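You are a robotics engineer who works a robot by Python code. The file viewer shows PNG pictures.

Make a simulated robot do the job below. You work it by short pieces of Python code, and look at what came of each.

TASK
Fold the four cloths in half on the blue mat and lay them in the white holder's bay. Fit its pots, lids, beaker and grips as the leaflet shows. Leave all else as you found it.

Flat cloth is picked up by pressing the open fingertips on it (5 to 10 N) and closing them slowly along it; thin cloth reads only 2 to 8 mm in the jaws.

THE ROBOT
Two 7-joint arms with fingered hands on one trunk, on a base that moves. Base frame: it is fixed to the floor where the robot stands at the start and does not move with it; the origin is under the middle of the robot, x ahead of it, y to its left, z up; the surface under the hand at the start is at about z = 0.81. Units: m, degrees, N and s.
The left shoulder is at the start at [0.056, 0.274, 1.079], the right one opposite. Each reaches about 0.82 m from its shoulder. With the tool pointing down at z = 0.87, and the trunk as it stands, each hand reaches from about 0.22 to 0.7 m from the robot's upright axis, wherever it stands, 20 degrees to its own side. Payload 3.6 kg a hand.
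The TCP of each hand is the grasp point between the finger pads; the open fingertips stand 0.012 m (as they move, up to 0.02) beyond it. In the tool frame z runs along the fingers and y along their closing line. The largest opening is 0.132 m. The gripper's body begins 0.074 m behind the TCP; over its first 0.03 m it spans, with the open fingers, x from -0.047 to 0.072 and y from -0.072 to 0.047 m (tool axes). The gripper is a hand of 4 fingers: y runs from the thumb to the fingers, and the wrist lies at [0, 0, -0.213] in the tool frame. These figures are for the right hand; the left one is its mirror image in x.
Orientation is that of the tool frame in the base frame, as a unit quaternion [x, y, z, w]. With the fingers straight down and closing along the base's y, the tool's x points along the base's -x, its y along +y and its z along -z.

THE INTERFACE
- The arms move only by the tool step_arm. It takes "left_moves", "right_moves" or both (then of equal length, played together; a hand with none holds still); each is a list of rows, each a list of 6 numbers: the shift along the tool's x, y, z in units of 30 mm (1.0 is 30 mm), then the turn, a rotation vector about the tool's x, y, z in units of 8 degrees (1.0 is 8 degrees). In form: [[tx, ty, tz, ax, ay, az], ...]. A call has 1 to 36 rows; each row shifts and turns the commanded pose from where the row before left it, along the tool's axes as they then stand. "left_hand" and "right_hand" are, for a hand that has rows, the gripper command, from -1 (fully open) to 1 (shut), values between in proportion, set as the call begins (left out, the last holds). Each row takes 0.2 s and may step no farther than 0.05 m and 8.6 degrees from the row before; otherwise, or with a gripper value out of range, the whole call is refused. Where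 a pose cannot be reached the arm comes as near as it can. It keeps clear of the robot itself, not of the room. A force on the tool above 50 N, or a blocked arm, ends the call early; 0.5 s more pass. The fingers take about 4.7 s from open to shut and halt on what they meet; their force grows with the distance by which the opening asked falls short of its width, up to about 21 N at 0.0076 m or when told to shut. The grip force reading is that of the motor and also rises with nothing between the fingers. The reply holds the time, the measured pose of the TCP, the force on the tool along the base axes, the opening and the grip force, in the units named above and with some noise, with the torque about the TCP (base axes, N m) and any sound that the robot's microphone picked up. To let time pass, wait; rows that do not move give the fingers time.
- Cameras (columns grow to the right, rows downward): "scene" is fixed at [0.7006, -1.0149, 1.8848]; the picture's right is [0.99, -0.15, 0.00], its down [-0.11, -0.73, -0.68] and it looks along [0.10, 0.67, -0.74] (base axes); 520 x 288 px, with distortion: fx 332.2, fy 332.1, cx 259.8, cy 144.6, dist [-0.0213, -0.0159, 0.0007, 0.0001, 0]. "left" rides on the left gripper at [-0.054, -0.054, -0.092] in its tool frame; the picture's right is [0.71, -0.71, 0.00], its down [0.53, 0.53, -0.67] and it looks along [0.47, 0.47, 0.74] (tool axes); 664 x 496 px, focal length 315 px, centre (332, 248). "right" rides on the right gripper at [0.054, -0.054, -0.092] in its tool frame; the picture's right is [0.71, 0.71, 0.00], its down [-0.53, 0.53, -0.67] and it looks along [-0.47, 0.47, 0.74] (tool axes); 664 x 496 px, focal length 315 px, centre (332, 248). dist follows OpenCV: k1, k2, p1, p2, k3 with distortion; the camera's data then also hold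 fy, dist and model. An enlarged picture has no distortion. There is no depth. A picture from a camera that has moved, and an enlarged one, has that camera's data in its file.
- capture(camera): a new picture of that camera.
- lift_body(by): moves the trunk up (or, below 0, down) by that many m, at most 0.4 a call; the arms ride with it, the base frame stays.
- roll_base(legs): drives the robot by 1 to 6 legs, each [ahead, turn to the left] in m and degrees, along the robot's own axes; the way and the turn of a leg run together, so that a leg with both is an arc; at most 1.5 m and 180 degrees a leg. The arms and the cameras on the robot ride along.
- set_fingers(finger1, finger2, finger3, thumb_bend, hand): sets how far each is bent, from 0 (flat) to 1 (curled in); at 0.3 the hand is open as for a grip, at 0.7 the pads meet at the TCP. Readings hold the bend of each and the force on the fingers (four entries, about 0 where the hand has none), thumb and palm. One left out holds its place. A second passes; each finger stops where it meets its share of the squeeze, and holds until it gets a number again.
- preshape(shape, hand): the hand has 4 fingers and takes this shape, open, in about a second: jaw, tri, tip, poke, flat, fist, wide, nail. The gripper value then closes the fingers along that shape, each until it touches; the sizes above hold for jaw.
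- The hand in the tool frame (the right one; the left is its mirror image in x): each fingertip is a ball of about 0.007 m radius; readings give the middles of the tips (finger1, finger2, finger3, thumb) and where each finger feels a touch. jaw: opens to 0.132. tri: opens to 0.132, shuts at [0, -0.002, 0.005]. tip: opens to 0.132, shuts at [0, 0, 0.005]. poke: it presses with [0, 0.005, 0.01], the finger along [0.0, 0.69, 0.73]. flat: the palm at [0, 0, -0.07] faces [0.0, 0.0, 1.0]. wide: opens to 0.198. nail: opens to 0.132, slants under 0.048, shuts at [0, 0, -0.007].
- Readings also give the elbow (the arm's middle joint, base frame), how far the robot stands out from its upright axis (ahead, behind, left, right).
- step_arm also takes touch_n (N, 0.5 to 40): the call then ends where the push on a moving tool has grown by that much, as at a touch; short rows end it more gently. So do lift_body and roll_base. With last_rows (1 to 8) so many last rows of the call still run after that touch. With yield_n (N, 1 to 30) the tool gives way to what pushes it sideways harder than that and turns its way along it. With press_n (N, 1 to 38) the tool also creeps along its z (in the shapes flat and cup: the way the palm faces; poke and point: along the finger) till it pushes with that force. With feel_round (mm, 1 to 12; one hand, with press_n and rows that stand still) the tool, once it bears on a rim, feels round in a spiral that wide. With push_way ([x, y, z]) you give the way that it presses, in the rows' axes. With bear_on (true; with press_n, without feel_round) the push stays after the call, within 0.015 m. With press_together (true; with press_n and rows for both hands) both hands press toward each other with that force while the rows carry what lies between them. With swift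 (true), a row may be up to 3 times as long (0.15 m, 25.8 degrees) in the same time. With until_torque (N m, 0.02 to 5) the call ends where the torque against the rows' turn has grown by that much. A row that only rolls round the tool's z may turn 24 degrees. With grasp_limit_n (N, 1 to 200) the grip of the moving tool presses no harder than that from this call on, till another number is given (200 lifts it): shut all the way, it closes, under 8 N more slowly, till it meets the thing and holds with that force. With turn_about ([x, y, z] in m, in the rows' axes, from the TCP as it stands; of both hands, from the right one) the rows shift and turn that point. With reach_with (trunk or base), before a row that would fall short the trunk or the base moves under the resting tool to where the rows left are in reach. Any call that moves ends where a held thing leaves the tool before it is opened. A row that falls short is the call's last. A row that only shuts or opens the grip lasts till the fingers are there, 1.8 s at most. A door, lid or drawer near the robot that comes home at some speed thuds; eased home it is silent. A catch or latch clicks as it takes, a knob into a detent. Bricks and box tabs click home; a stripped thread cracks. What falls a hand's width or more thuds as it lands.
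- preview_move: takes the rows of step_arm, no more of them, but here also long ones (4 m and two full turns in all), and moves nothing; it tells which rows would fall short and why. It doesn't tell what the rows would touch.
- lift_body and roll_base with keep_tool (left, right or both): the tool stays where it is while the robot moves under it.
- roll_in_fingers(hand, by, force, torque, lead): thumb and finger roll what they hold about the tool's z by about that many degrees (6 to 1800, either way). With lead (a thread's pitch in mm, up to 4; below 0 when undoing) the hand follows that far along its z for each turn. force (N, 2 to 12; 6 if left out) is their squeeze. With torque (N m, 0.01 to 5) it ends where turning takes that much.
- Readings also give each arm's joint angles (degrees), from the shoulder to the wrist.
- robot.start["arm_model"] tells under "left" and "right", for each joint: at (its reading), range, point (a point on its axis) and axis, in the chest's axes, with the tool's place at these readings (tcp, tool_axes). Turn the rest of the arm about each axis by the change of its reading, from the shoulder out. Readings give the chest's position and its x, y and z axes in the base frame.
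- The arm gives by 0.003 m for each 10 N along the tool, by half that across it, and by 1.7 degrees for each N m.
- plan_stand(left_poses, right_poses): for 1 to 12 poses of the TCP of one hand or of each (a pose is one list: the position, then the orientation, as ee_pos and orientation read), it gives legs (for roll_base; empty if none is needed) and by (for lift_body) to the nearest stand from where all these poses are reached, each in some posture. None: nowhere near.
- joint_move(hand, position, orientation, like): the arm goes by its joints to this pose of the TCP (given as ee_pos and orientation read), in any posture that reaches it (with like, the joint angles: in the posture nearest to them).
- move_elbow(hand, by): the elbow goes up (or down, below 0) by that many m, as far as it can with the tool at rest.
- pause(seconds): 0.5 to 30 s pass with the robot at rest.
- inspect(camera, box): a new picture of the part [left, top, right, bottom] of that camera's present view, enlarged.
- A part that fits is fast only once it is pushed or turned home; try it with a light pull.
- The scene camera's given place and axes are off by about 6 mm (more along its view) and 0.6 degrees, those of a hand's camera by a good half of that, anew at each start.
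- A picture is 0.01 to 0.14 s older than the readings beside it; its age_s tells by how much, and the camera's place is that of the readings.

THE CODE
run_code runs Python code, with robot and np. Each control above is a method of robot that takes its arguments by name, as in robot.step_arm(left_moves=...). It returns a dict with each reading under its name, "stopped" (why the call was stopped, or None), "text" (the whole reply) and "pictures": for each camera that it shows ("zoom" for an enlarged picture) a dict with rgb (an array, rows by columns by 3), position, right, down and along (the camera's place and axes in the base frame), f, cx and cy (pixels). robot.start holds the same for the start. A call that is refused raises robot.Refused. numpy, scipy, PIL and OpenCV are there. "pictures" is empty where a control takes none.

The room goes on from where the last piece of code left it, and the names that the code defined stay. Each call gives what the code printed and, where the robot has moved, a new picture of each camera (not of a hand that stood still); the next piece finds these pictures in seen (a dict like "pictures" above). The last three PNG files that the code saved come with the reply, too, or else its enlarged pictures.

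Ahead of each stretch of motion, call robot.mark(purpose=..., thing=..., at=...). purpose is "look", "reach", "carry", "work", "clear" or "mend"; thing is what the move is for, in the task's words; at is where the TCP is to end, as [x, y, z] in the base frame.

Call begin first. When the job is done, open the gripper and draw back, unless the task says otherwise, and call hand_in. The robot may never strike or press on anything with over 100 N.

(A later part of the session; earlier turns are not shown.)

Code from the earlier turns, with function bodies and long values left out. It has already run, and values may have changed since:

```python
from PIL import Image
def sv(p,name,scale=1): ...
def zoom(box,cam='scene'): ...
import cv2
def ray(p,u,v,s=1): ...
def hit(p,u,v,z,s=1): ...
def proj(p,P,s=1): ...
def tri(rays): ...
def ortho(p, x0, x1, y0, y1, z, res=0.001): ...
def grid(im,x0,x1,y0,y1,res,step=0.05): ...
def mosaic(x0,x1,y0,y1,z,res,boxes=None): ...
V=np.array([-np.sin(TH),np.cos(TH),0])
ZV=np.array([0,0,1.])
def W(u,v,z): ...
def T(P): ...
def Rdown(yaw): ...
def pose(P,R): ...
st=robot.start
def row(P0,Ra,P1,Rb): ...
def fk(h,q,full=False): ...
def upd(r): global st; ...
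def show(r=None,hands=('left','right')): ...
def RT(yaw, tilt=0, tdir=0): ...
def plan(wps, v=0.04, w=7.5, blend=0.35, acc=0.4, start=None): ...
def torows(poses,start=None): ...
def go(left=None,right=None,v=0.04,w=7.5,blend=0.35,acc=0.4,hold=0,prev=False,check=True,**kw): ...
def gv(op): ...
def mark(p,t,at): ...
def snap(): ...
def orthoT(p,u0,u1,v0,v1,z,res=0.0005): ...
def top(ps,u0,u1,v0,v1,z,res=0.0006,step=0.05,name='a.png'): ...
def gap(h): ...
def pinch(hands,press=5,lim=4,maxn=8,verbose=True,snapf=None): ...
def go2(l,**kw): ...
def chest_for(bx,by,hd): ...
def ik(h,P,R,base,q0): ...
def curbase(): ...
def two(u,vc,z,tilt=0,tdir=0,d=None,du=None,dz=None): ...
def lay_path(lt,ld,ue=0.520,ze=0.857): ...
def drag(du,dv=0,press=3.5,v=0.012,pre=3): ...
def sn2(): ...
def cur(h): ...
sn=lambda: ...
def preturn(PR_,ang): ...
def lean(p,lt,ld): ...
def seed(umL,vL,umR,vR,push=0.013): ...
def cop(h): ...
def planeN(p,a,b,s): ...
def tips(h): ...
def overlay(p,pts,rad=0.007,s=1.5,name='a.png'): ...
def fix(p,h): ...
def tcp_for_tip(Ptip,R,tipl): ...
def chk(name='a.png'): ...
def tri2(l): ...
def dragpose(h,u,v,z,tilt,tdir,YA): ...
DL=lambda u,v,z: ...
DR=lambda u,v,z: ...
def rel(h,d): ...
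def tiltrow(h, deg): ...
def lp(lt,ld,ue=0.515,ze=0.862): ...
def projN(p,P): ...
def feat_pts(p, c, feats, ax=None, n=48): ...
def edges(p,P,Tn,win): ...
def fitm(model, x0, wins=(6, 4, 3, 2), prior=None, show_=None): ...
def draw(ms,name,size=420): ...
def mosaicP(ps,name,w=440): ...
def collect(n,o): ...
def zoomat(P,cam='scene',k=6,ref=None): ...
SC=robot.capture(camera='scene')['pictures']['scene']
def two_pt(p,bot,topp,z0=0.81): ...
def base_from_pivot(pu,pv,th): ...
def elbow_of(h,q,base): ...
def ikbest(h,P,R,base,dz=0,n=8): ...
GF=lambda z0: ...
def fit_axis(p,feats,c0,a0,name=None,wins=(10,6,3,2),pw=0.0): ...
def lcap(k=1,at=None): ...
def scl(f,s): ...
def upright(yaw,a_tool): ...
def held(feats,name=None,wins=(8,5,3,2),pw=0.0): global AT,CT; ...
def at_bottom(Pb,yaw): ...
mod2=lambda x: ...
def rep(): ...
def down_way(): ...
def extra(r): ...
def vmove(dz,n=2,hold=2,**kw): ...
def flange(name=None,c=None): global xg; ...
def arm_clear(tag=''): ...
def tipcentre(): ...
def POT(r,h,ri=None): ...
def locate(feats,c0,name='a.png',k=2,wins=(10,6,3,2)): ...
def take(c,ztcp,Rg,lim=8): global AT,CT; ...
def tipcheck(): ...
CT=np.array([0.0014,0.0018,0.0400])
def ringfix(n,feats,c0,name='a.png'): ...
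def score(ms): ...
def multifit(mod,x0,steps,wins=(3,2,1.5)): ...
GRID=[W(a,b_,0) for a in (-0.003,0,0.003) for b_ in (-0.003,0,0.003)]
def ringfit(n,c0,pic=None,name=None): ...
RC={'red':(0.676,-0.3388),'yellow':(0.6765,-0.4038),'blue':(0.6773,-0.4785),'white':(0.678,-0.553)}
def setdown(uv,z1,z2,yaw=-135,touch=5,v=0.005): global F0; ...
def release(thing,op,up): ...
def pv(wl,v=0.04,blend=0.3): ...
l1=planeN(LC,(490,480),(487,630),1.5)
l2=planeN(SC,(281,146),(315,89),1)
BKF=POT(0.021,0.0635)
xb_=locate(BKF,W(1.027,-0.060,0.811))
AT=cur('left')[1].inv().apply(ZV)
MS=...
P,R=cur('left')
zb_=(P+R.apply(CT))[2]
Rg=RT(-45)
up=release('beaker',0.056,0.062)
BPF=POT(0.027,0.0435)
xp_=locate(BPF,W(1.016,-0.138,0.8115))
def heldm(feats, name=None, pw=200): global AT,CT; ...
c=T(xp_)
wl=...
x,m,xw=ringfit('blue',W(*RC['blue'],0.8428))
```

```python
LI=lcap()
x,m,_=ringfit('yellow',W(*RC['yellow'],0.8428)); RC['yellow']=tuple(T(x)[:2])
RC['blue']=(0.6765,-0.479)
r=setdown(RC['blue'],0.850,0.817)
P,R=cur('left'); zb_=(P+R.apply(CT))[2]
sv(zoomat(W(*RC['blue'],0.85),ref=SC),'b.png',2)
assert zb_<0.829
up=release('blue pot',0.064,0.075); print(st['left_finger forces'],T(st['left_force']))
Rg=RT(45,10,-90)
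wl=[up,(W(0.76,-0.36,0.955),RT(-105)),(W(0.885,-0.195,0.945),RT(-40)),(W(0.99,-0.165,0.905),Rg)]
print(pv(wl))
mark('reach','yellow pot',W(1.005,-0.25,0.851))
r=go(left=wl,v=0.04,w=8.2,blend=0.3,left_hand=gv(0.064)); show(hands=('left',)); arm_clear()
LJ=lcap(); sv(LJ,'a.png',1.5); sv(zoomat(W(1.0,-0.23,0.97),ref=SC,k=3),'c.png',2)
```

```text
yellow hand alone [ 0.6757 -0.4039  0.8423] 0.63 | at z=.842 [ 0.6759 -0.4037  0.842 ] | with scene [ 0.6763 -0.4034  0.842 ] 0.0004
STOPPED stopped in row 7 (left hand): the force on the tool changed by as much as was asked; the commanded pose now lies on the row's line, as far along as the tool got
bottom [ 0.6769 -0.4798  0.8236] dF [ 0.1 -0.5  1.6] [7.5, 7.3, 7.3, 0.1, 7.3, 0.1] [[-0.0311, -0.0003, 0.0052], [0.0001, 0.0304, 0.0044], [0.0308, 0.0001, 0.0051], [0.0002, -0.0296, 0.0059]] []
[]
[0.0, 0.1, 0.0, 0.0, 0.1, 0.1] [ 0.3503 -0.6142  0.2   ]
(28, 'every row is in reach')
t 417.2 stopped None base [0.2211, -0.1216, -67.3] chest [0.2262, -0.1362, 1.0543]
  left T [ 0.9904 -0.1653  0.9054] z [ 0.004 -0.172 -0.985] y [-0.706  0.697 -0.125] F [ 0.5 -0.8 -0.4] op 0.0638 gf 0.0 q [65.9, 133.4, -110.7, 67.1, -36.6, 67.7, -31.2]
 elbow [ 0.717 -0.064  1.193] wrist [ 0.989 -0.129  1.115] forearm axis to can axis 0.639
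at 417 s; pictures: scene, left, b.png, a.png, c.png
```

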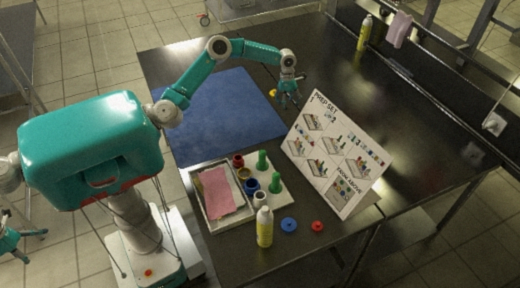

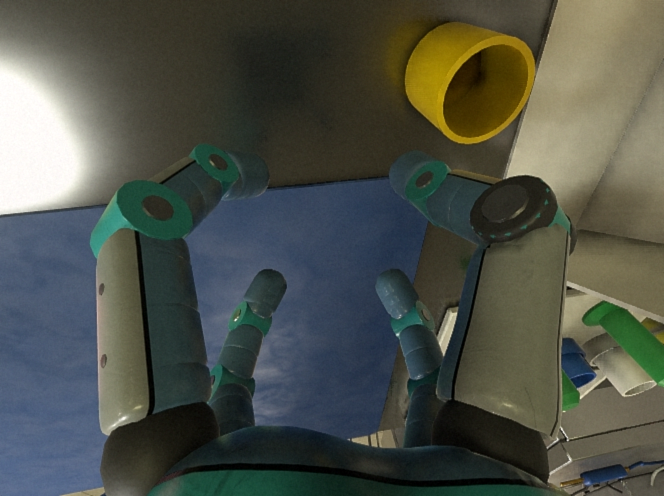

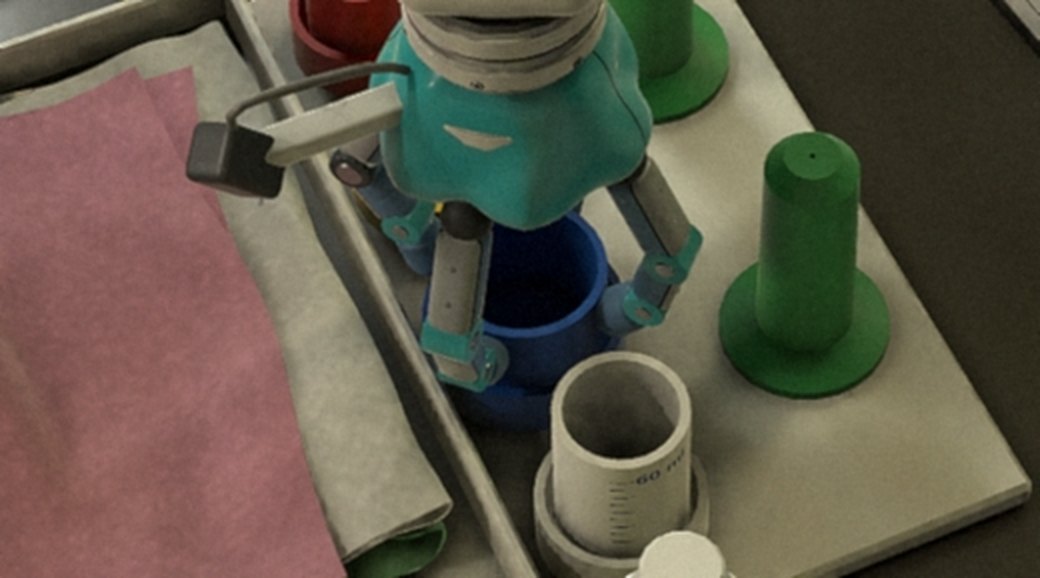

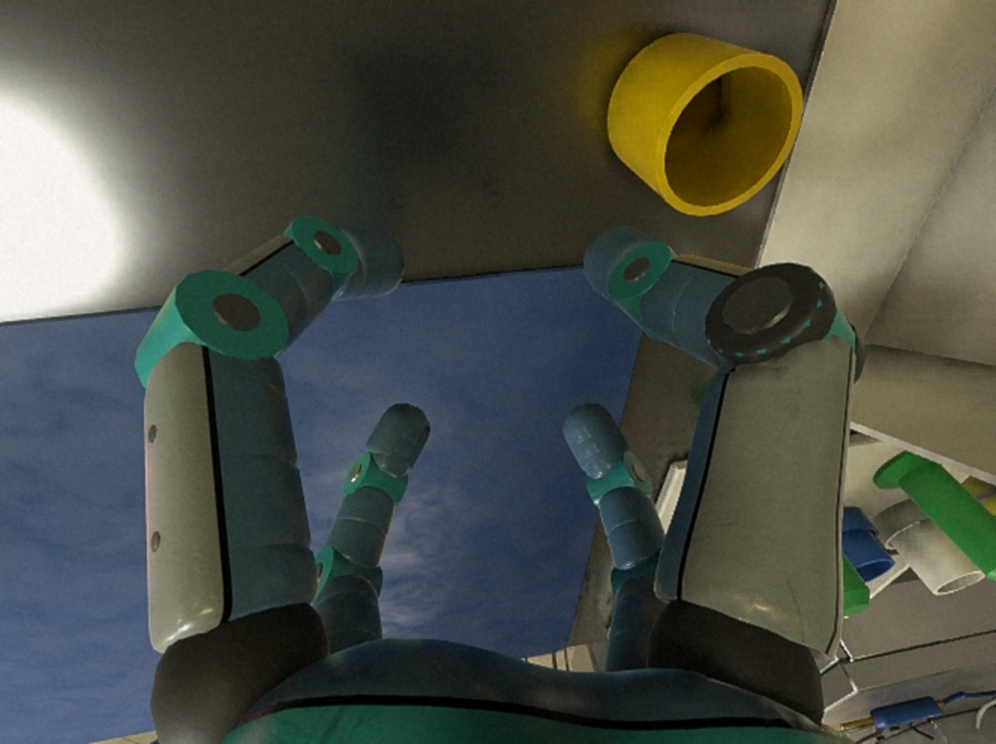

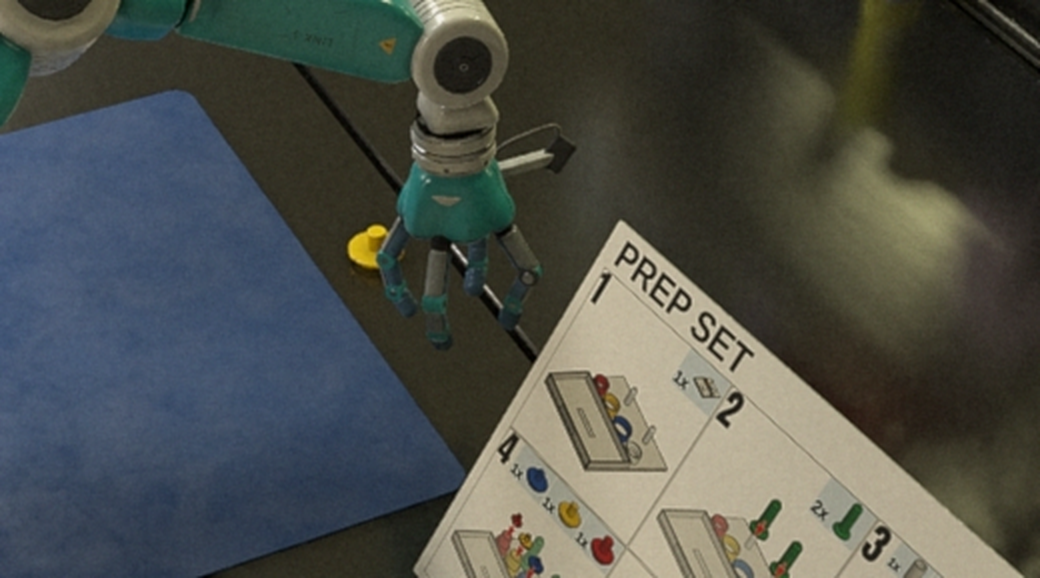

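```python
YPF=POT(0.023,0.0435)
c0=hit(LJ,733,134,0.855,1.5); c0[2]=0.8115
xy_=locate(YPF,c0,'a.png',k=2)
print('base sheet edge',T(hit(LJ,836,0,0.813,1.5)).round(3),T(hit(LJ,760,262,0.813,1.5)).round(3))
l3=planeN(LJ,(852,425),(996,478),1.5)
for z in (0.812,0.90,0.95,1.0,1.05,1.08):
    A_=np.array([l1[1],l2[1],l3[1]]); b_=np.array([l1[1]@l1[0],l2[1]@l2[0],l3[1]@l3[0]])
    x=np.linalg.lstsq(A_[:,:2],b_-A_[:,2]*z,rcond=None)[0]; print(z,T([*x,z]).round(3),(A_@[*x,z]-b_).round(4))
def handpts(P,R,op):
    # rough spheres of the hand: (centre, radius)
    rt=op/2+0.005; S=[]
    for d in ([1,0],[0,1],[-1,0],[0,-1]):
        chain=np.array([[rt,0.005],[rt+0.012,-0.010],[rt*0.55+0.038,-0.032],[0.033,-0.075]])
        for a_,b_ in zip(chain[:-1],chain[1:]):
            for t in np.linspace(0,1,5): q=a_+(b_-a_)*t; S.append(([d[0]*q[0],d[1]*q[0],q[1]],0.011))
    S+=[([0,0,-0.09],0.047),([0,0,-0.13],0.038),([0,0,-0.17],0.038),([0,0,-0.213],0.052),([-0.06,-0.06,-0.10],0.022),([-0.035,-0.035,-0.105],0.012)]
    return np.array([P+R.apply(s[0]) for s in S]),np.array([s[1] for s in S])
LEAF=np.array([W(0.876+t*0.16+s*0.12,-0.312+t*0.019-s,0.812+t*0.268) for t in np.linspace(0,1,60) for s in np.linspace(0,0.08,9)]+[W(1.036+t*0.12+s*0.12,-0.293+t*0.014-s,1.08-t*0.268) for t in np.linspace(0,1,60) for s in np.linspace(0,0.08,9)])
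def leafclear(P,R,op):
    C,r_=handpts(P,R,op); d=np.linalg.norm(C[:,None]-LEAF[None],axis=2).min(1)-r_; return round(float(d.min()),3),int(d.argmin())
for tl in (0,5,8,12):
    print(tl,[leafclear(np.array([xy_[0],xy_[1],z]),RT(45,tl,-90),0.062) for z in (0.851,0.875,0.89)])
C,r_=handpts(*cur('left'),0.064); zz=zoomat(cur('left')[0]+ZV*0.09,ref=SC,k=4); im=cv2.resize(zz['rgb'].astype(np.uint8),None,fx=2.5,fy=2.5,interpolation=cv2.INTER_CUBIC)
for c_,rr in zip(C,r_): cv2.circle(im,tuple(int(v) for v in proj(zz,c_,2.5)),int(rr/((c_-zz['position'])@zz['along'])*zz['f']*2.5),(255,0,255),1)
Image.fromarray(im).save('b.png')
```

```text
located [ 1.0239 -0.2465  0.8112] 0.17 144
base sheet edge [ 1.055 -0.3    0.813] [ 0.955 -0.311  0.813]
0.812 [ 0.877 -0.318  0.812] [-0.0001  0.0003  0.0002]
0.9 [ 0.93 -0.31  0.9 ] [-0.0002  0.0004  0.0003]
0.95 [ 0.96  -0.306  0.95 ] [-0.0002  0.0004  0.0003]
1.0 [ 0.99  -0.301  1.   ] [-0.0002  0.0005  0.0003]
1.05 [ 1.019 -0.297  1.05 ] [-0.0002  0.0005  0.0004]
1.08 [ 1.037 -0.294  1.08 ] [-0.0002  0.0006  0.0004]
0 [(-0.004, 63), (-0.003, 63), (0.001, 63)]
5 [(0.014, 63), (0.015, 63), (0.018, 63)]
8 [(0.025, 63), (0.025, 63), (0.025, 54)]
12 [(0.039, 64), (0.031, 54), (0.025, 54)]
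at 417 s; pictures: a.png, b.png
```

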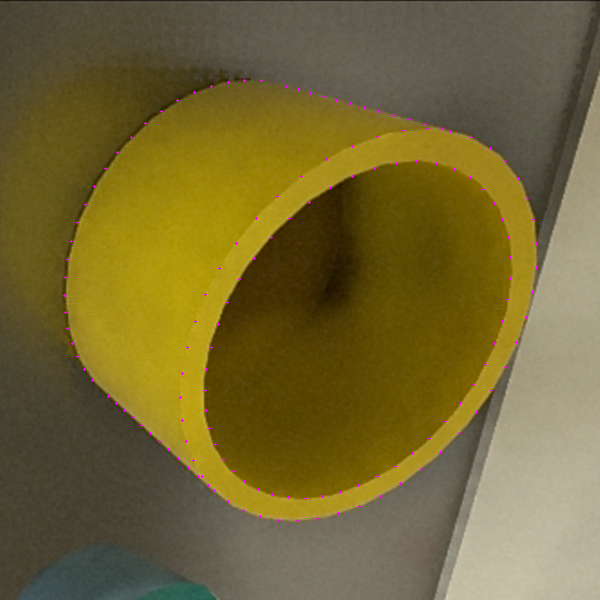

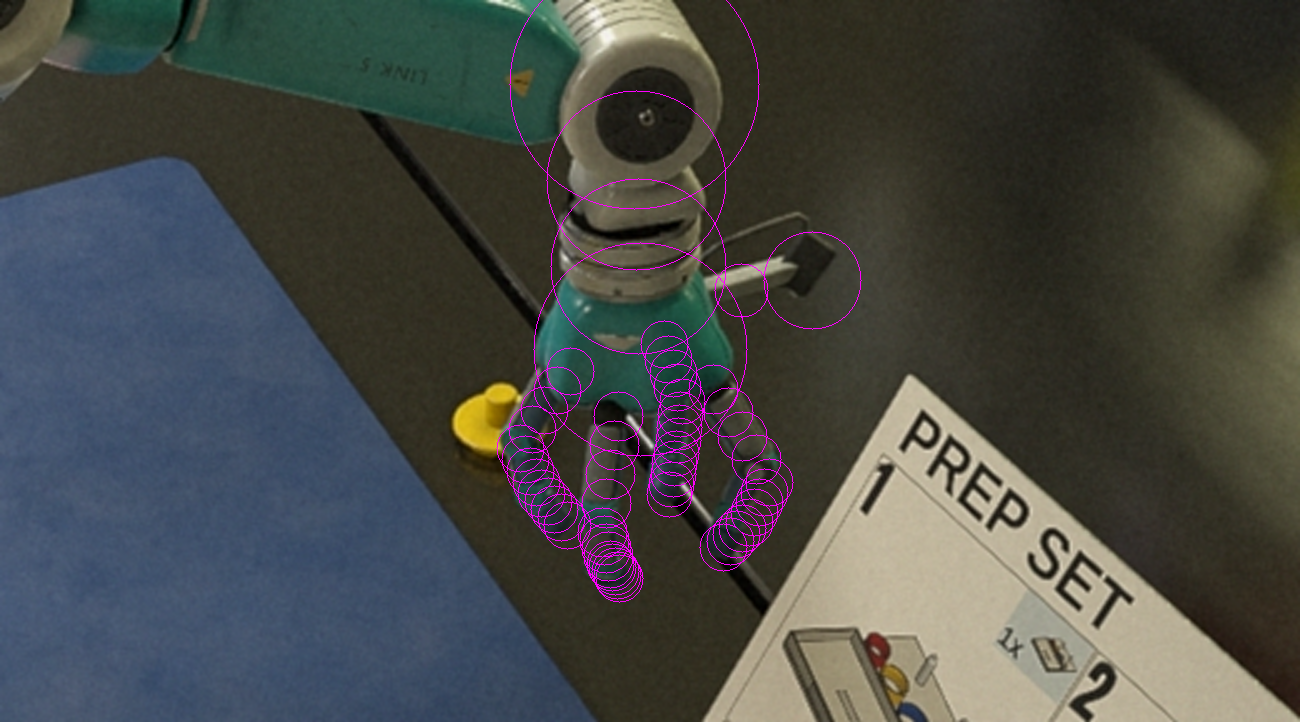

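```python
Rg=RT(45,8,-90)
wl=[(W(1.024,-0.243,0.883),Rg)]
print([leafclear(p,r_,0.064) for p,r_ in plan({'left':wl},0.02)['left']])
mark('reach','yellow pot',W(1.024,-0.2465,0.851))
r=go(left=wl,v=0.02); show(hands=('left',))
xy_=locate(YPF,xy_,'a.png',k=2)
```

```text
[(0.084, 9), (0.07, 9), (0.054, 9), (0.04, 9), (0.032, 54), (0.028, 54)]
t 418.9 stopped None base [0.2211, -0.1216, -67.3] chest [0.2265, -0.1364, 1.0543]
  left T [ 1.0237 -0.2441  0.8819] z [-0.004 -0.139 -0.99 ] y [-0.706  0.702 -0.096] F [ 0.5 -0.5  0.1] op 0.0638 gf 0.0 q [64.8, 118.0, -109.2, 53.7, -35.0, 69.6, -27.2]
located [ 1.0231 -0.2466  0.8101] 0.16 143
at 419 s; pictures: scene, left, a.png
```

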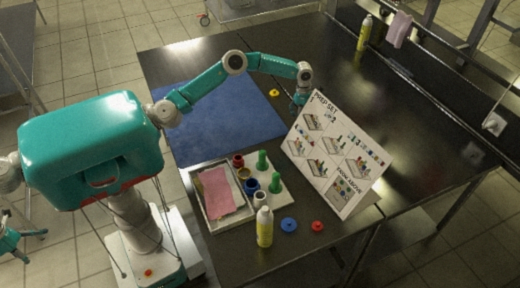

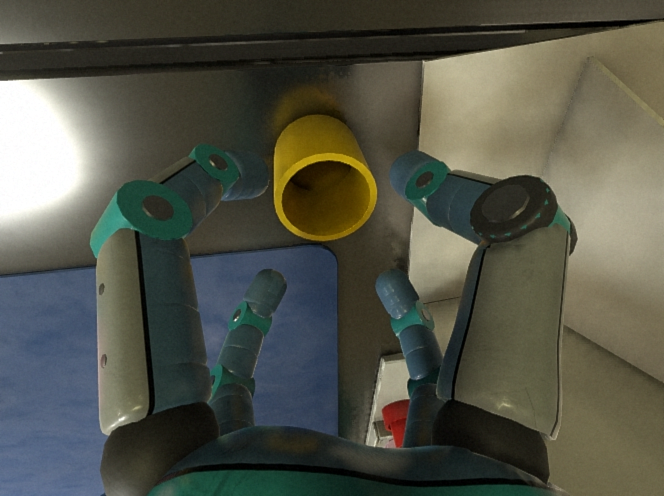

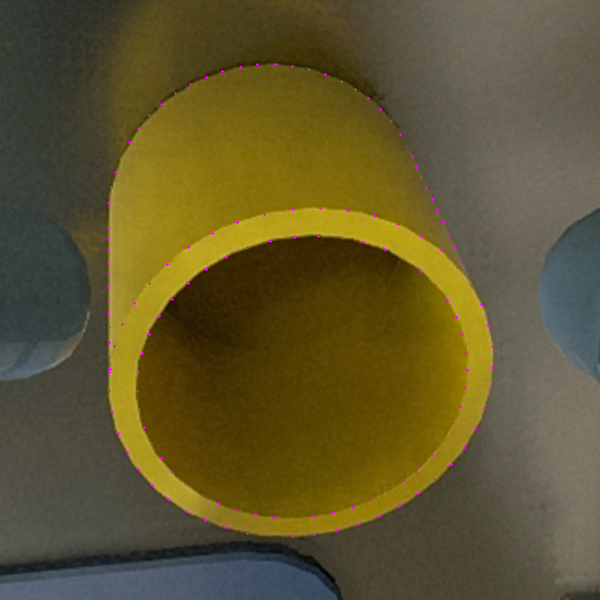

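```python
take(xy_+V*0.0007,0.8495,Rg); heldm(YPF,'b.png',pw=600)
c=T(xy_)
wl=[at_bottom(W(c[0],c[1]+0.006,0.835),45),at_bottom(W(0.975,-0.17,0.89),20),at_bottom(W(0.878,-0.205,0.932),-55),at_bottom(W(0.695,-0.385,0.938),-132),at_bottom(W(*RC['yellow'],0.874),-135)]
print(pv(wl)); cl=[leafclear(p,r_,0.046)[0] for p,r_ in plan({'left':wl},0.04,8.2,0.3,0.3)['left']]; print(cl)
assert 0.033<st['left_opening']<0.05 and min(cl)>0.02
mark('carry','yellow pot',at_bottom(W(*RC['yellow'],0.825),-135)[0])
r=go(left=wl,v=0.04,w=8.2,acc=0.3,blend=0.3); show(hands=('left',))
heldm(YPF,'c.png',pw=100)
x,m,xw=ringfit('yellow',W(*RC['yellow'],0.8428)); draw(m,'a.png',size=600)
```

```text
opening 0.0433 8.0 [[-0.0256, 0.0006, 0.0052], [0.0002, 0.0266, 0.0046], [0.0263, 0.0002, 0.0052], [-0.0004, -0.0284, 0.0046]] [6.9, 6.8, 6.5, 0.0, 6.4, 0.0] [ 0.5 -0.5  0.3]
held: bottom [ 1.021  -0.2463  0.8106] axis [0.0016 0.0067 1.    ] score 0.85 tool [-0.0014  0.0041  0.0393] [ 0.095  -0.0948 -0.991 ]
tips centre [ 0.0003 -0.0009  0.0049] camera says [0.0019 0.0008 0.0049]
(28, 'every row is in reach')
[0.029, 0.041, 0.056, 0.066, 0.064, 0.055, 0.047, 0.034, 0.028, 0.034, 0.049, 0.063, 0.062, 0.067, 0.08, 0.096, 0.096, 0.105, 0.121, 0.143, 0.165, 0.186, 0.207, 0.211, 0.205, 0.203]
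t 427.5 stopped None base [0.2211, -0.1216, -67.3] chest [0.2264, -0.1364, 1.0544]
  left T [ 0.6742 -0.4079  0.9127] z [-0.002  0.132 -0.991] y [ 0.712 -0.696 -0.094] F [-0.1  0.3 -0.3] op 0.0428 gf 8.4 q [72.6, 113.9, -69.5, 126.1, -70.7, 86.2, -112.7]
held: bottom [ 0.6762 -0.4057  0.8732] axis [-0.0022 -0.0107  0.9999] score 0.84 tool [-0.0007  0.0036  0.0394] [ 0.083  -0.0882 -0.9926]
tips centre [ 0.0003 -0.0009  0.0049] camera says [0.0022 0.0005 0.0049]
yellow hand alone [ 0.6767 -0.4037  0.8417] 0.54 | at z=.842 [ 0.6765 -0.4038  0.842 ] | with scene [ 0.6762 -0.4038  0.843 ] 0.0001
at 427 s; pictures: scene, left, b.png, c.png, a.png
```

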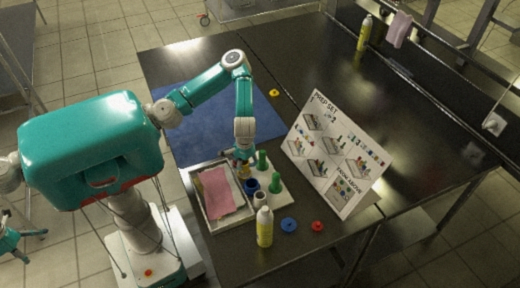

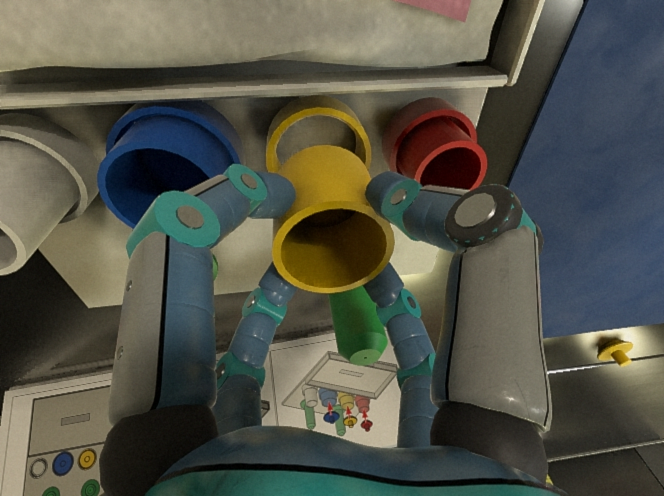

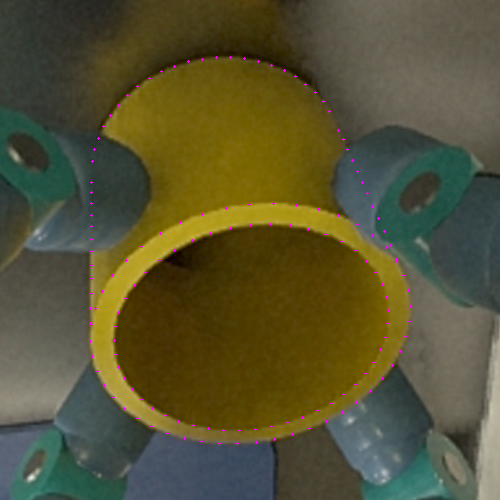

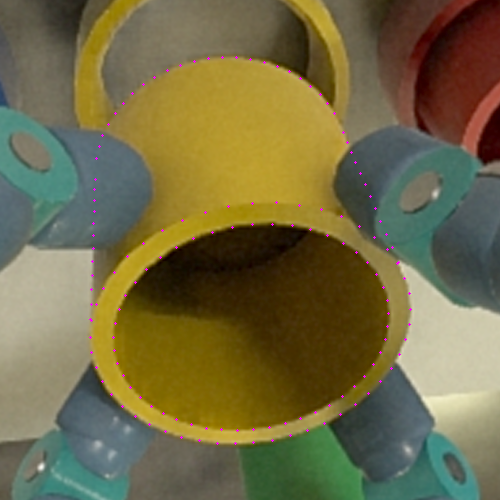

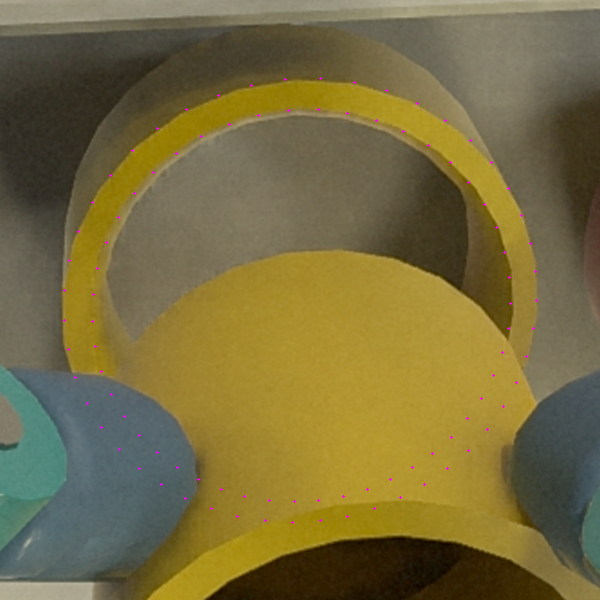

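```python
RC['yellow']=(0.6764,-0.4038)
r=setdown(RC['yellow'],0.850,0.817)
P,R=cur('left'); zb_=(P+R.apply(CT))[2]
sv(zoomat(W(*RC['yellow'],0.85),ref=SC),'b.png',2)
assert zb_<0.829
up=release('yellow pot',0.056,0.078); print(st['left_finger forces'],T(st['left_force']))
Rg=RT(-45,2,-160)
wl=[up,(W(0.715,-0.53,0.958),RT(-80)),(W(0.742,-0.655,0.94),RT(-45)),(W(0.7395,-0.6675,0.878),Rg)]
CANP=np.array([[*W(0.638,-0.686,0)[:2],z] for z in np.linspace(0.81,1.01,41)]); CANR=np.where(CANP[:,2]<0.99,0.027,0.014)
GRP=np.array([[*W(*g,0)[:2],z] for g in ((0.7605,-0.3886),(0.761,-0.5092)) for z in np.linspace(0.83,0.90,15)])
def clears(wl,op,v=0.04):
    out=[]
    for p,r_ in plan({'left':wl},v,8.2,0.3,0.3)['left']:
        C,rr=handpts(p,r_,op); out.append(((np.linalg.norm(C[:,None]-CANP[None],axis=2)-CANR).min(1)-rr).min().round(3)); 
        out[-1]=(float(out[-1]),float((np.linalg.norm(C[:,None]-GRP[None],axis=2).min(1)-0.015-rr).min().round(3)),leafclear(p,r_,op)[0])
    return np.min(out,0)
Rg=RT(-45,2,180); wl[-1]=(wl[-1][0],Rg)
cl=clears(wl+[(W(0.7387,-0.6675,0.8375),Rg)],0.05); print(pv(wl),'can, grips, leaflet',cl)
assert cl[0]>0.02 and cl[1]>0.005
mark('reach','blue lid',W(0.7387,-0.6675,0.8375))
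r=go(left=wl,v=0.035,w=8.2,blend=0.3,left_hand=gv(0.04)); show(hands=('left',)); arm_clear()
sv(lcap(2,W(0.7387,-0.6675,0.83)),'a.png',1.5)
```

```text
STOPPED stopped in row 7 (left hand): the force on the tool changed by as much as was asked; the commanded pose now lies on the row's line, as far along as the tool got
bottom [ 0.6768 -0.404   0.8231] dF [0.  0.1 0.8] [6.9, 6.6, 6.7, 0.0, 7.2, 0.1] [[-0.0256, 0.0006, 0.0052], [0.0002, 0.0266, 0.0046], [0.0272, 0.0005, 0.0039], [0.0001, -0.0269, 0.0049]] []
[]
[0.0, 0.2, 0.1, 0.0, 0.1, 0.0] [0.1228 0.0701 0.2   ]
(17, 'every row is in reach') can, grips, leaflet [0.023 0.025 0.182]
t 435.5 stopped None base [0.2211, -0.1216, -67.3] chest [0.2262, -0.1365, 1.0538]
  left T [ 0.7404 -0.6674  0.8778] z [-0.032  0.    -0.999] y [ 0.705  0.709 -0.023] F [0.3 0.  0.1] op 0.0374 gf 0.1 q [78.3, 69.7, -69.1, 59.7, -83.5, 90.2, -45.1]
 elbow [ 0.717 -0.379  1.089] wrist [ 0.747 -0.667  1.091] forearm axis to can axis 0.131
at 435 s; pictures: scene, left, b.png, a.png
```

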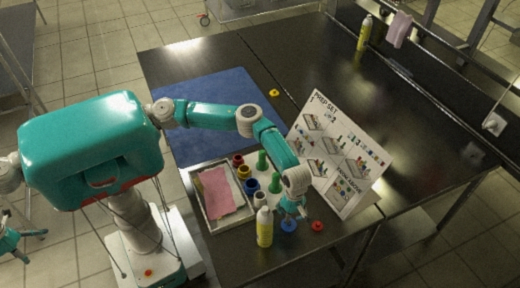

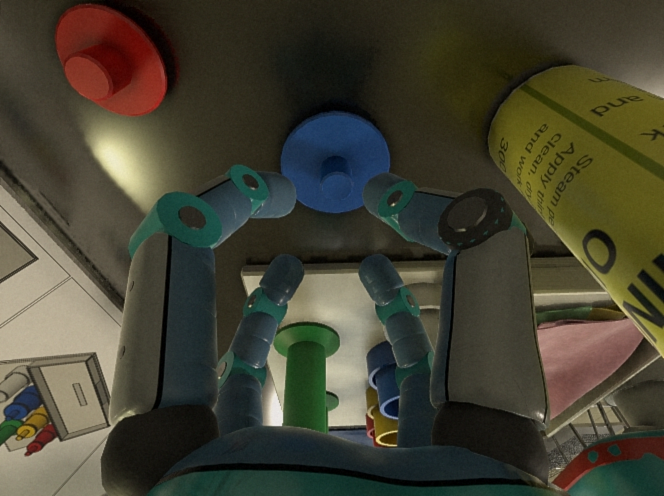

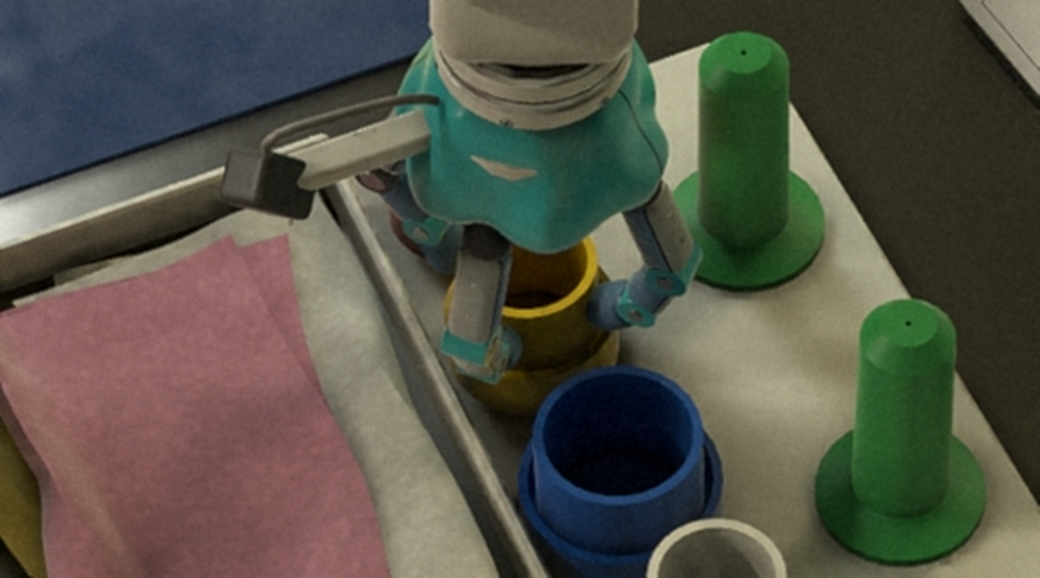

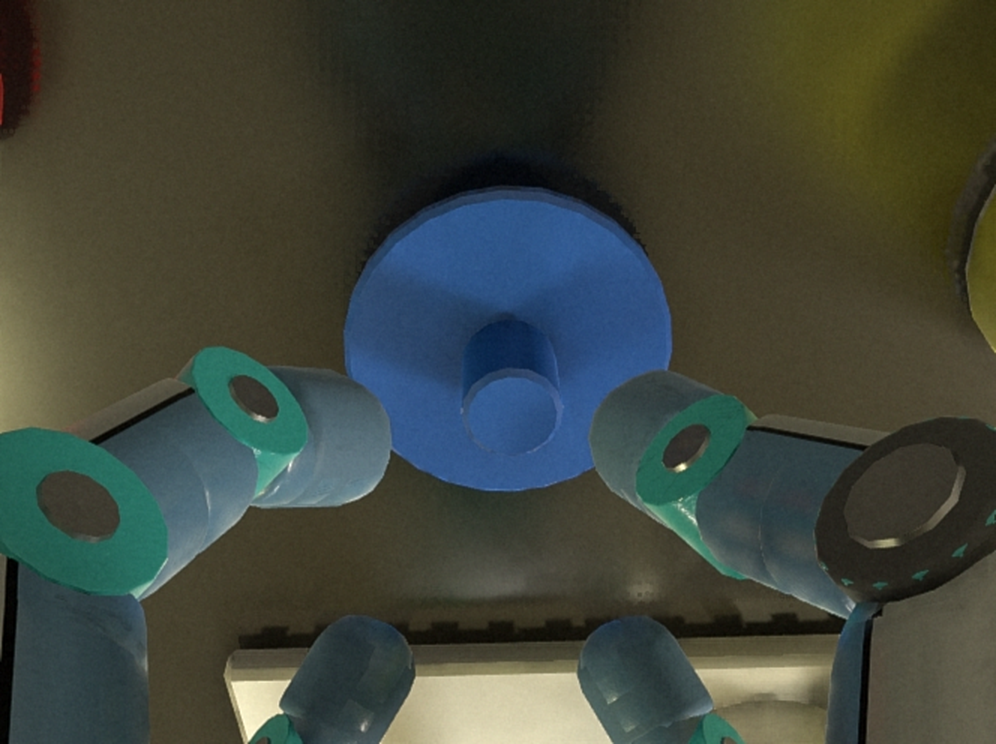

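```python
p=lcap(3,W(0.7387,-0.6675,0.83)); zr2=lcap(3,W(0.829,-0.7147,0.83))
def LIDF(r,t=0.0032,hk=0.021,rk=0.008): return [('front',r,0.0),('back',r-0.0004,t+0.0004),('all',rk-0.001,hk),('side',rk,t+0.003,hk-0.002),('front',rk,t+0.0008)]
c0=hit(p,*proj(p,hit(seen['left'],335,160,0.823)),0.823); c0=hit(fix(seen['left'],'left'),335,161,0.823)-ZV*0.0036
mod=lambda x:[(p,x[:3],LIDF(0.028,x[3],x[4],x[5]))]
x,sc=multifit(mod,[*c0,0.0032,0.021,0.008],[np.r_[g*0.5,0,0,0] for g in GRID],wins=(5,3,2,1.5)); print(T(x[:3]).round(4),x[3:].round(4),sc); MS=mod(x); xl=x
m2=lambda y:[(zr2,y[:3],LIDF(0.020,*x[3:]))]
y,sc=multifit(m2,W(0.829,-0.7147,0.8195),GRID,wins=(5,3,2,1.5)); print('red lid',T(y).round(4),sc); MS+=m2(y); xrl=y
draw(MS,'a.png',size=650)
```

```text
[ 0.7357 -0.6675  0.8078] [0.0128 0.0281 0.0078] 0.5665918779822662
red lid [ 0.8269 -0.7148  0.8184] 0.5434830872772672
at 435 s; pictures: a.png
```

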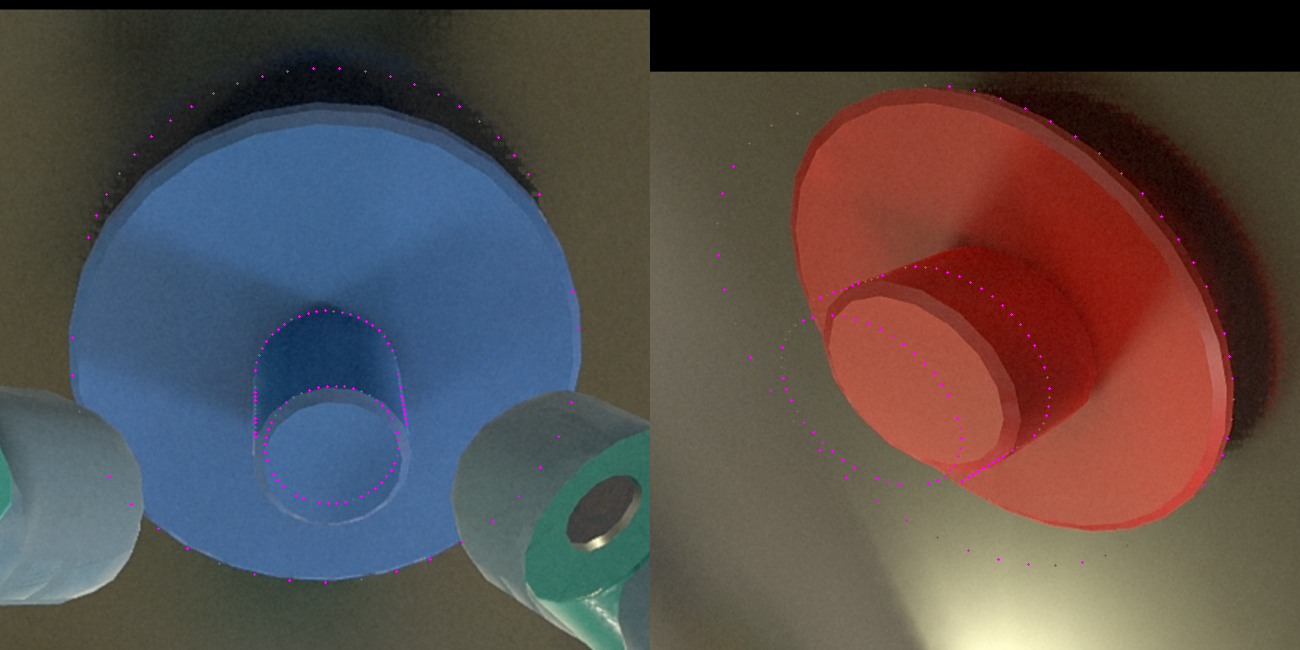

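```python
def LIDF(r,t=0.002,hk=0.0205,rk=0.008,full=True):
    f=[('front',r,0.0),('back',r,t),('front',r-0.001,t+0.001),('front',rk,t+0.001),('all',rk,hk-0.001),('side',rk,t+0.003,hk-0.002)]
    return f+([('all',rk-0.001,hk)] if full else [])
m2=lambda y:[(zr2,y[:3],LIDF(0.020,*y[3:]))]
y,sc=multifit(m2,[*W(0.8275,-0.7148,0.8185),0.002,0.0205,0.008],[np.r_[g*0.5,0,0,0] for g in GRID],wins=(4,2,1,1)); print('red lid',T(y[:3]).round(4),y[3:].round(4),sc); MS=m2(y); xrl=y[:3]
LP_=tuple(y[3:])
mod=lambda x:[(p,x[:3],LIDF(0.028,*LP_))]
x,sc=multifit(mod,W(0.7357,-0.6675,0.8185),[g*0.5 for g in GRID],wins=(3,2,1,1)); print(T(x[:3]).round(4),sc); MS+=mod(x); xl=x
draw(MS,'a.png',size=650)
```

```text
red lid [ 0.8272 -0.7146  0.8196] [0.0001 0.0194 0.008 ] 0.7591976259491445
[ 0.7357 -0.6673  0.8196] 0.7056337871179905
at 435 s; pictures: a.png
```

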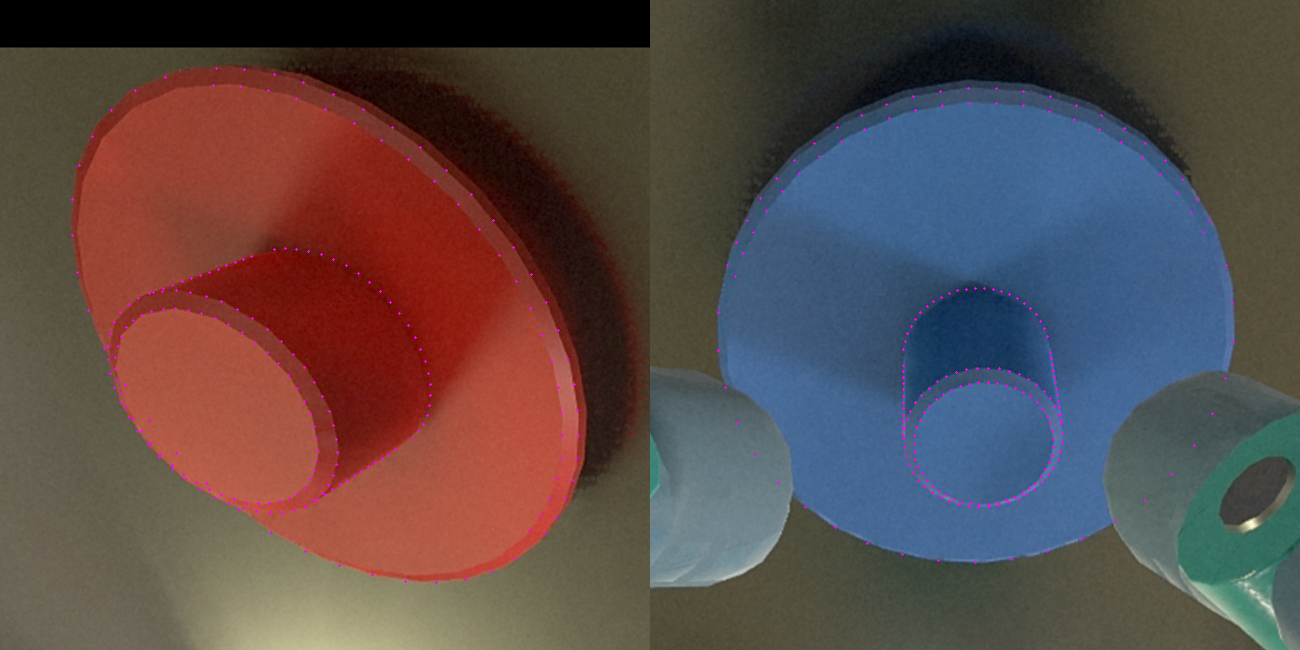

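```python
def LF_(r): return LIDF(r,0.0001,0.0194,0.008)
BLF=LF_(0.028)
take(xl,0.836,Rg,lim=10); heldm(BLF,'b.png',pw=600); arm_clear()
c=T(xl)
wl=[at_bottom(W(c[0]+0.002,c[1],0.895),-45),at_bottom(W(0.725,-0.585,0.945),-60),at_bottom(W(0.680,-0.485,0.940),-125),at_bottom(W(*RC['blue'],0.900),-135)]
cl=clears(wl,0.02); print(pv(wl),cl)
assert 0.004<st['left_opening']<0.022 and cl[0]>0.015 and cl[1]>0.005
mark('carry','blue lid',at_bottom(W(*RC['blue'],0.870),-135)[0])
r=go(left=wl,v=0.03,w=8.2,acc=0.3,blend=0.3); show(hands=('left',))
heldm(BLF,'c.png',pw=100)
sv(lcap(2.5,W(*RC['blue'],0.87)),'a.png',1.5)
```

```text
opening 0.0111 9.8 [[-0.0128, -0.0002, 0.0057], [0.0, 0.012, 0.0048], [0.0105, 0.0002, 0.0046], [0.0, -0.0103, 0.0047]] [7.9, 8.6, 7.8, 0.0, 8.7, 0.1] [0.1 0.2 0.2]
held: bottom [ 0.7359 -0.6662  0.8217] axis [-0.0001 -0.      1.    ] score 0.52 tool [-0.0001  0.0015  0.0143] [ 0.0225 -0.0246 -0.9994]
tips centre [-0.0012  0.0008  0.0049] camera says [0.0001 0.0013 0.0049]
 elbow [ 0.719 -0.379  1.071] wrist [ 0.742 -0.667  1.049] forearm axis to can axis 0.11
(16, 'every row is in reach') [0.025 0.043 0.218]
t 442.3 stopped None base [0.2211, -0.1216, -67.3] chest [0.2261, -0.1364, 1.0538]
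  left T [ 0.6764 -0.4781  0.9152] z [-0.006  0.038 -0.999] y [ 0.706 -0.707 -0.031] F [ 0.2  0.1 -0.1] op 0.0109 gf 10.1 q [67.0, 103.9, -60.0, 116.4, -74.1, 86.4, -111.9]
held: bottom [ 0.6774 -0.4788  0.9004] axis [ 0.0091 -0.0028  1.    ] score 0.52 tool [-0.0001  0.0016  0.0148] [ 0.027  -0.0225 -0.9994]
tips centre [-0.0012  0.0008  0.0049] camera says [0.0002 0.0014 0.0049]
at 442 s; pictures: scene, left, b.png, c.png, a.png
```

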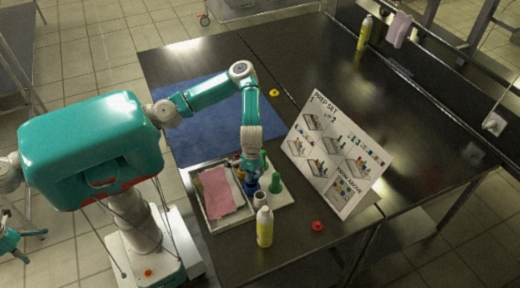

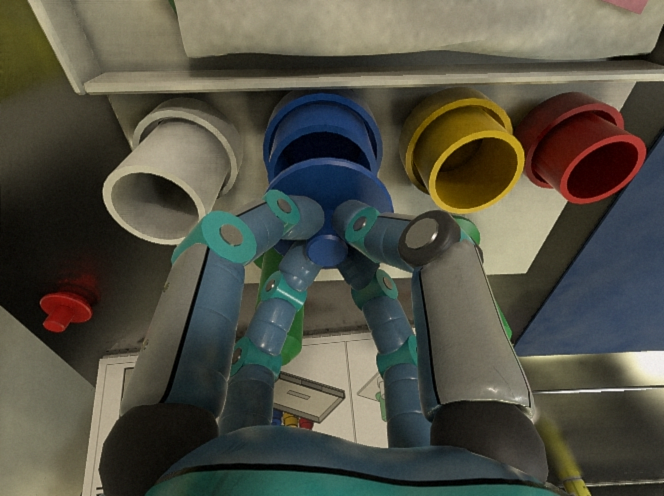

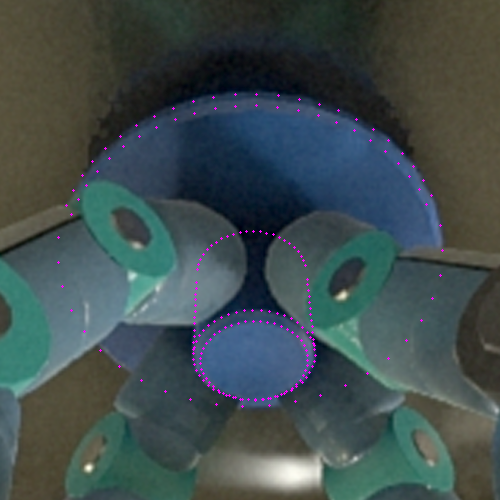

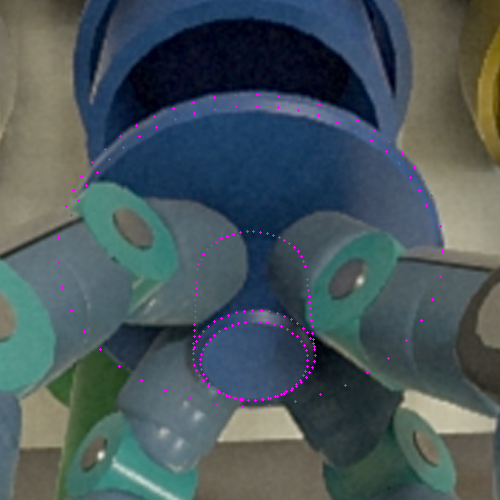

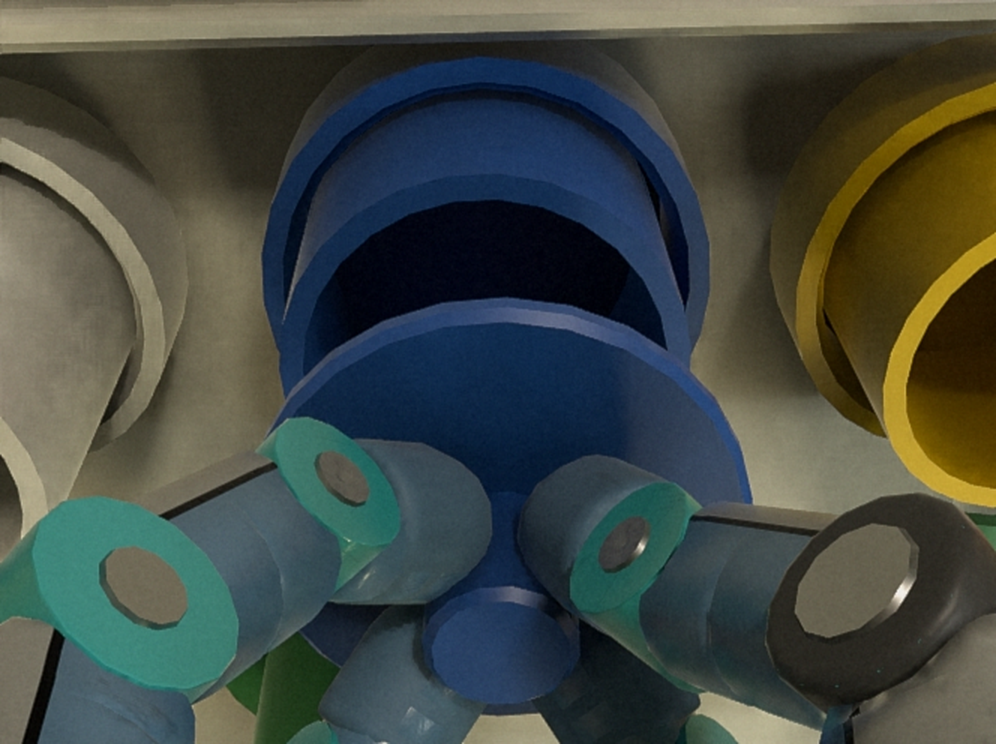

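```python
def lidalign(n,r,name='a.png'):
    global CT,AT
    P,R=cur('left'); c0=P+R.apply(CT); a0=R.apply(AT)
    p=lcap(2.5,W(*RC[n],0.885)); s_=zoomat(W(*RC[n],0.885),ref=SC)
    lf=[('front',r+0.001,-0.0022),('front',r+0.001,0.0),('front',r,0.0011),('back',r+0.001,0),('all',0.008,0.0184),('all',0.007,0.0194)]
    best=None
    for d in [np.zeros(3)]+[R.apply(v) for v in ([.0015,.0015,0],[-.0015,-.0015,0],[0,0,.002],[0,0,-.002],[.0015,.0015,.002],[-.0015,-.0015,-.002],[.001,.001,.003])]:
        c,a,e,k=fit_axis(p,lf,c0+d,a0,None,(2.5,1.5,1),60); sc=score([(p,c,lf,a)])
        if best is None or sc>best[0]: best=(sc,c,a)
    sc,c,a=best; print('lid',T(c).round(4),T(a).round(4),round(sc,2)); CT=R.inv().apply(c-P); AT=R.inv().apply(a); tipcheck()
    pf=[('all',r,0),('all',r-0.0032,0),('side',r,-0.02,-0.002)]
    m=lambda x:[(p,x,pf)]
    x,sc=multifit(m,W(*RC[n],0.8675),[g*0.6 for g in GRID],wins=(2.5,1.5,1)); print('pot rim (hand)',T(x).round(4),round(sc,2))
    o,d=ray(p,*proj(p,x)); print('   along ray',[T(o+d*(z-o[2])/d[2]).round(4) for z in (0.866,0.868)])
    ms=lambda y:[(s_,[y[0],y[1],c[2]],[('front',r+0.001,-0.0022),('all',r+0.001,0)],a)]
    y,sc=multifit(ms,c[:2],[g[:2]*0.6 for g in GRID],wins=(3,2,1.5)); print('lid (scene)',T([*y,c[2]]).round(4),round(sc,2))
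    mp=lambda y:[(s_,[y[0],y[1],x[2]],pf)]
    y2,sc=multifit(mp,x[:2],[g[:2]*0.6 for g in GRID],wins=(3,2,1.5)); print('pot (scene)',T([*y2,x[2]]).round(4),round(sc,2))
    print('move by: hand',T(x-c).round(4),'scene',T([*(y2-y),0]).round(4))
    a_=draw([(p,c,lf,a)]+m(x),None,size=690); b_=draw(ms(y)+mp(y2),None,size=690); Image.fromarray(np.hstack([a_,b_])).save(name)
    return x,c,np.r_[y2-y,0]
xpot,clid,dsc=lidalign('blue',0.027)
```

```text
lid [ 0.6789 -0.4783  0.8991] [-0.0037 -0.0225  0.9997] 0.76
tips centre [-0.0012  0.0008  0.0049] camera says [0.0014 0.0022 0.0049]
pot rim (hand) [ 0.6762 -0.4794  0.8684] 0.66
   along ray [array([ 0.6776, -0.4794,  0.866 ]), array([ 0.6765, -0.4794,  0.868 ])]
lid (scene) [ 0.678  -0.4769  0.8991] 0.6
pot (scene) [ 0.6765 -0.4791  0.8684] 0.67
move by: hand [-0.0027 -0.0011 -0.0307] scene [-0.0015 -0.0022  0.    ]
at 442 s; pictures: a.png
```

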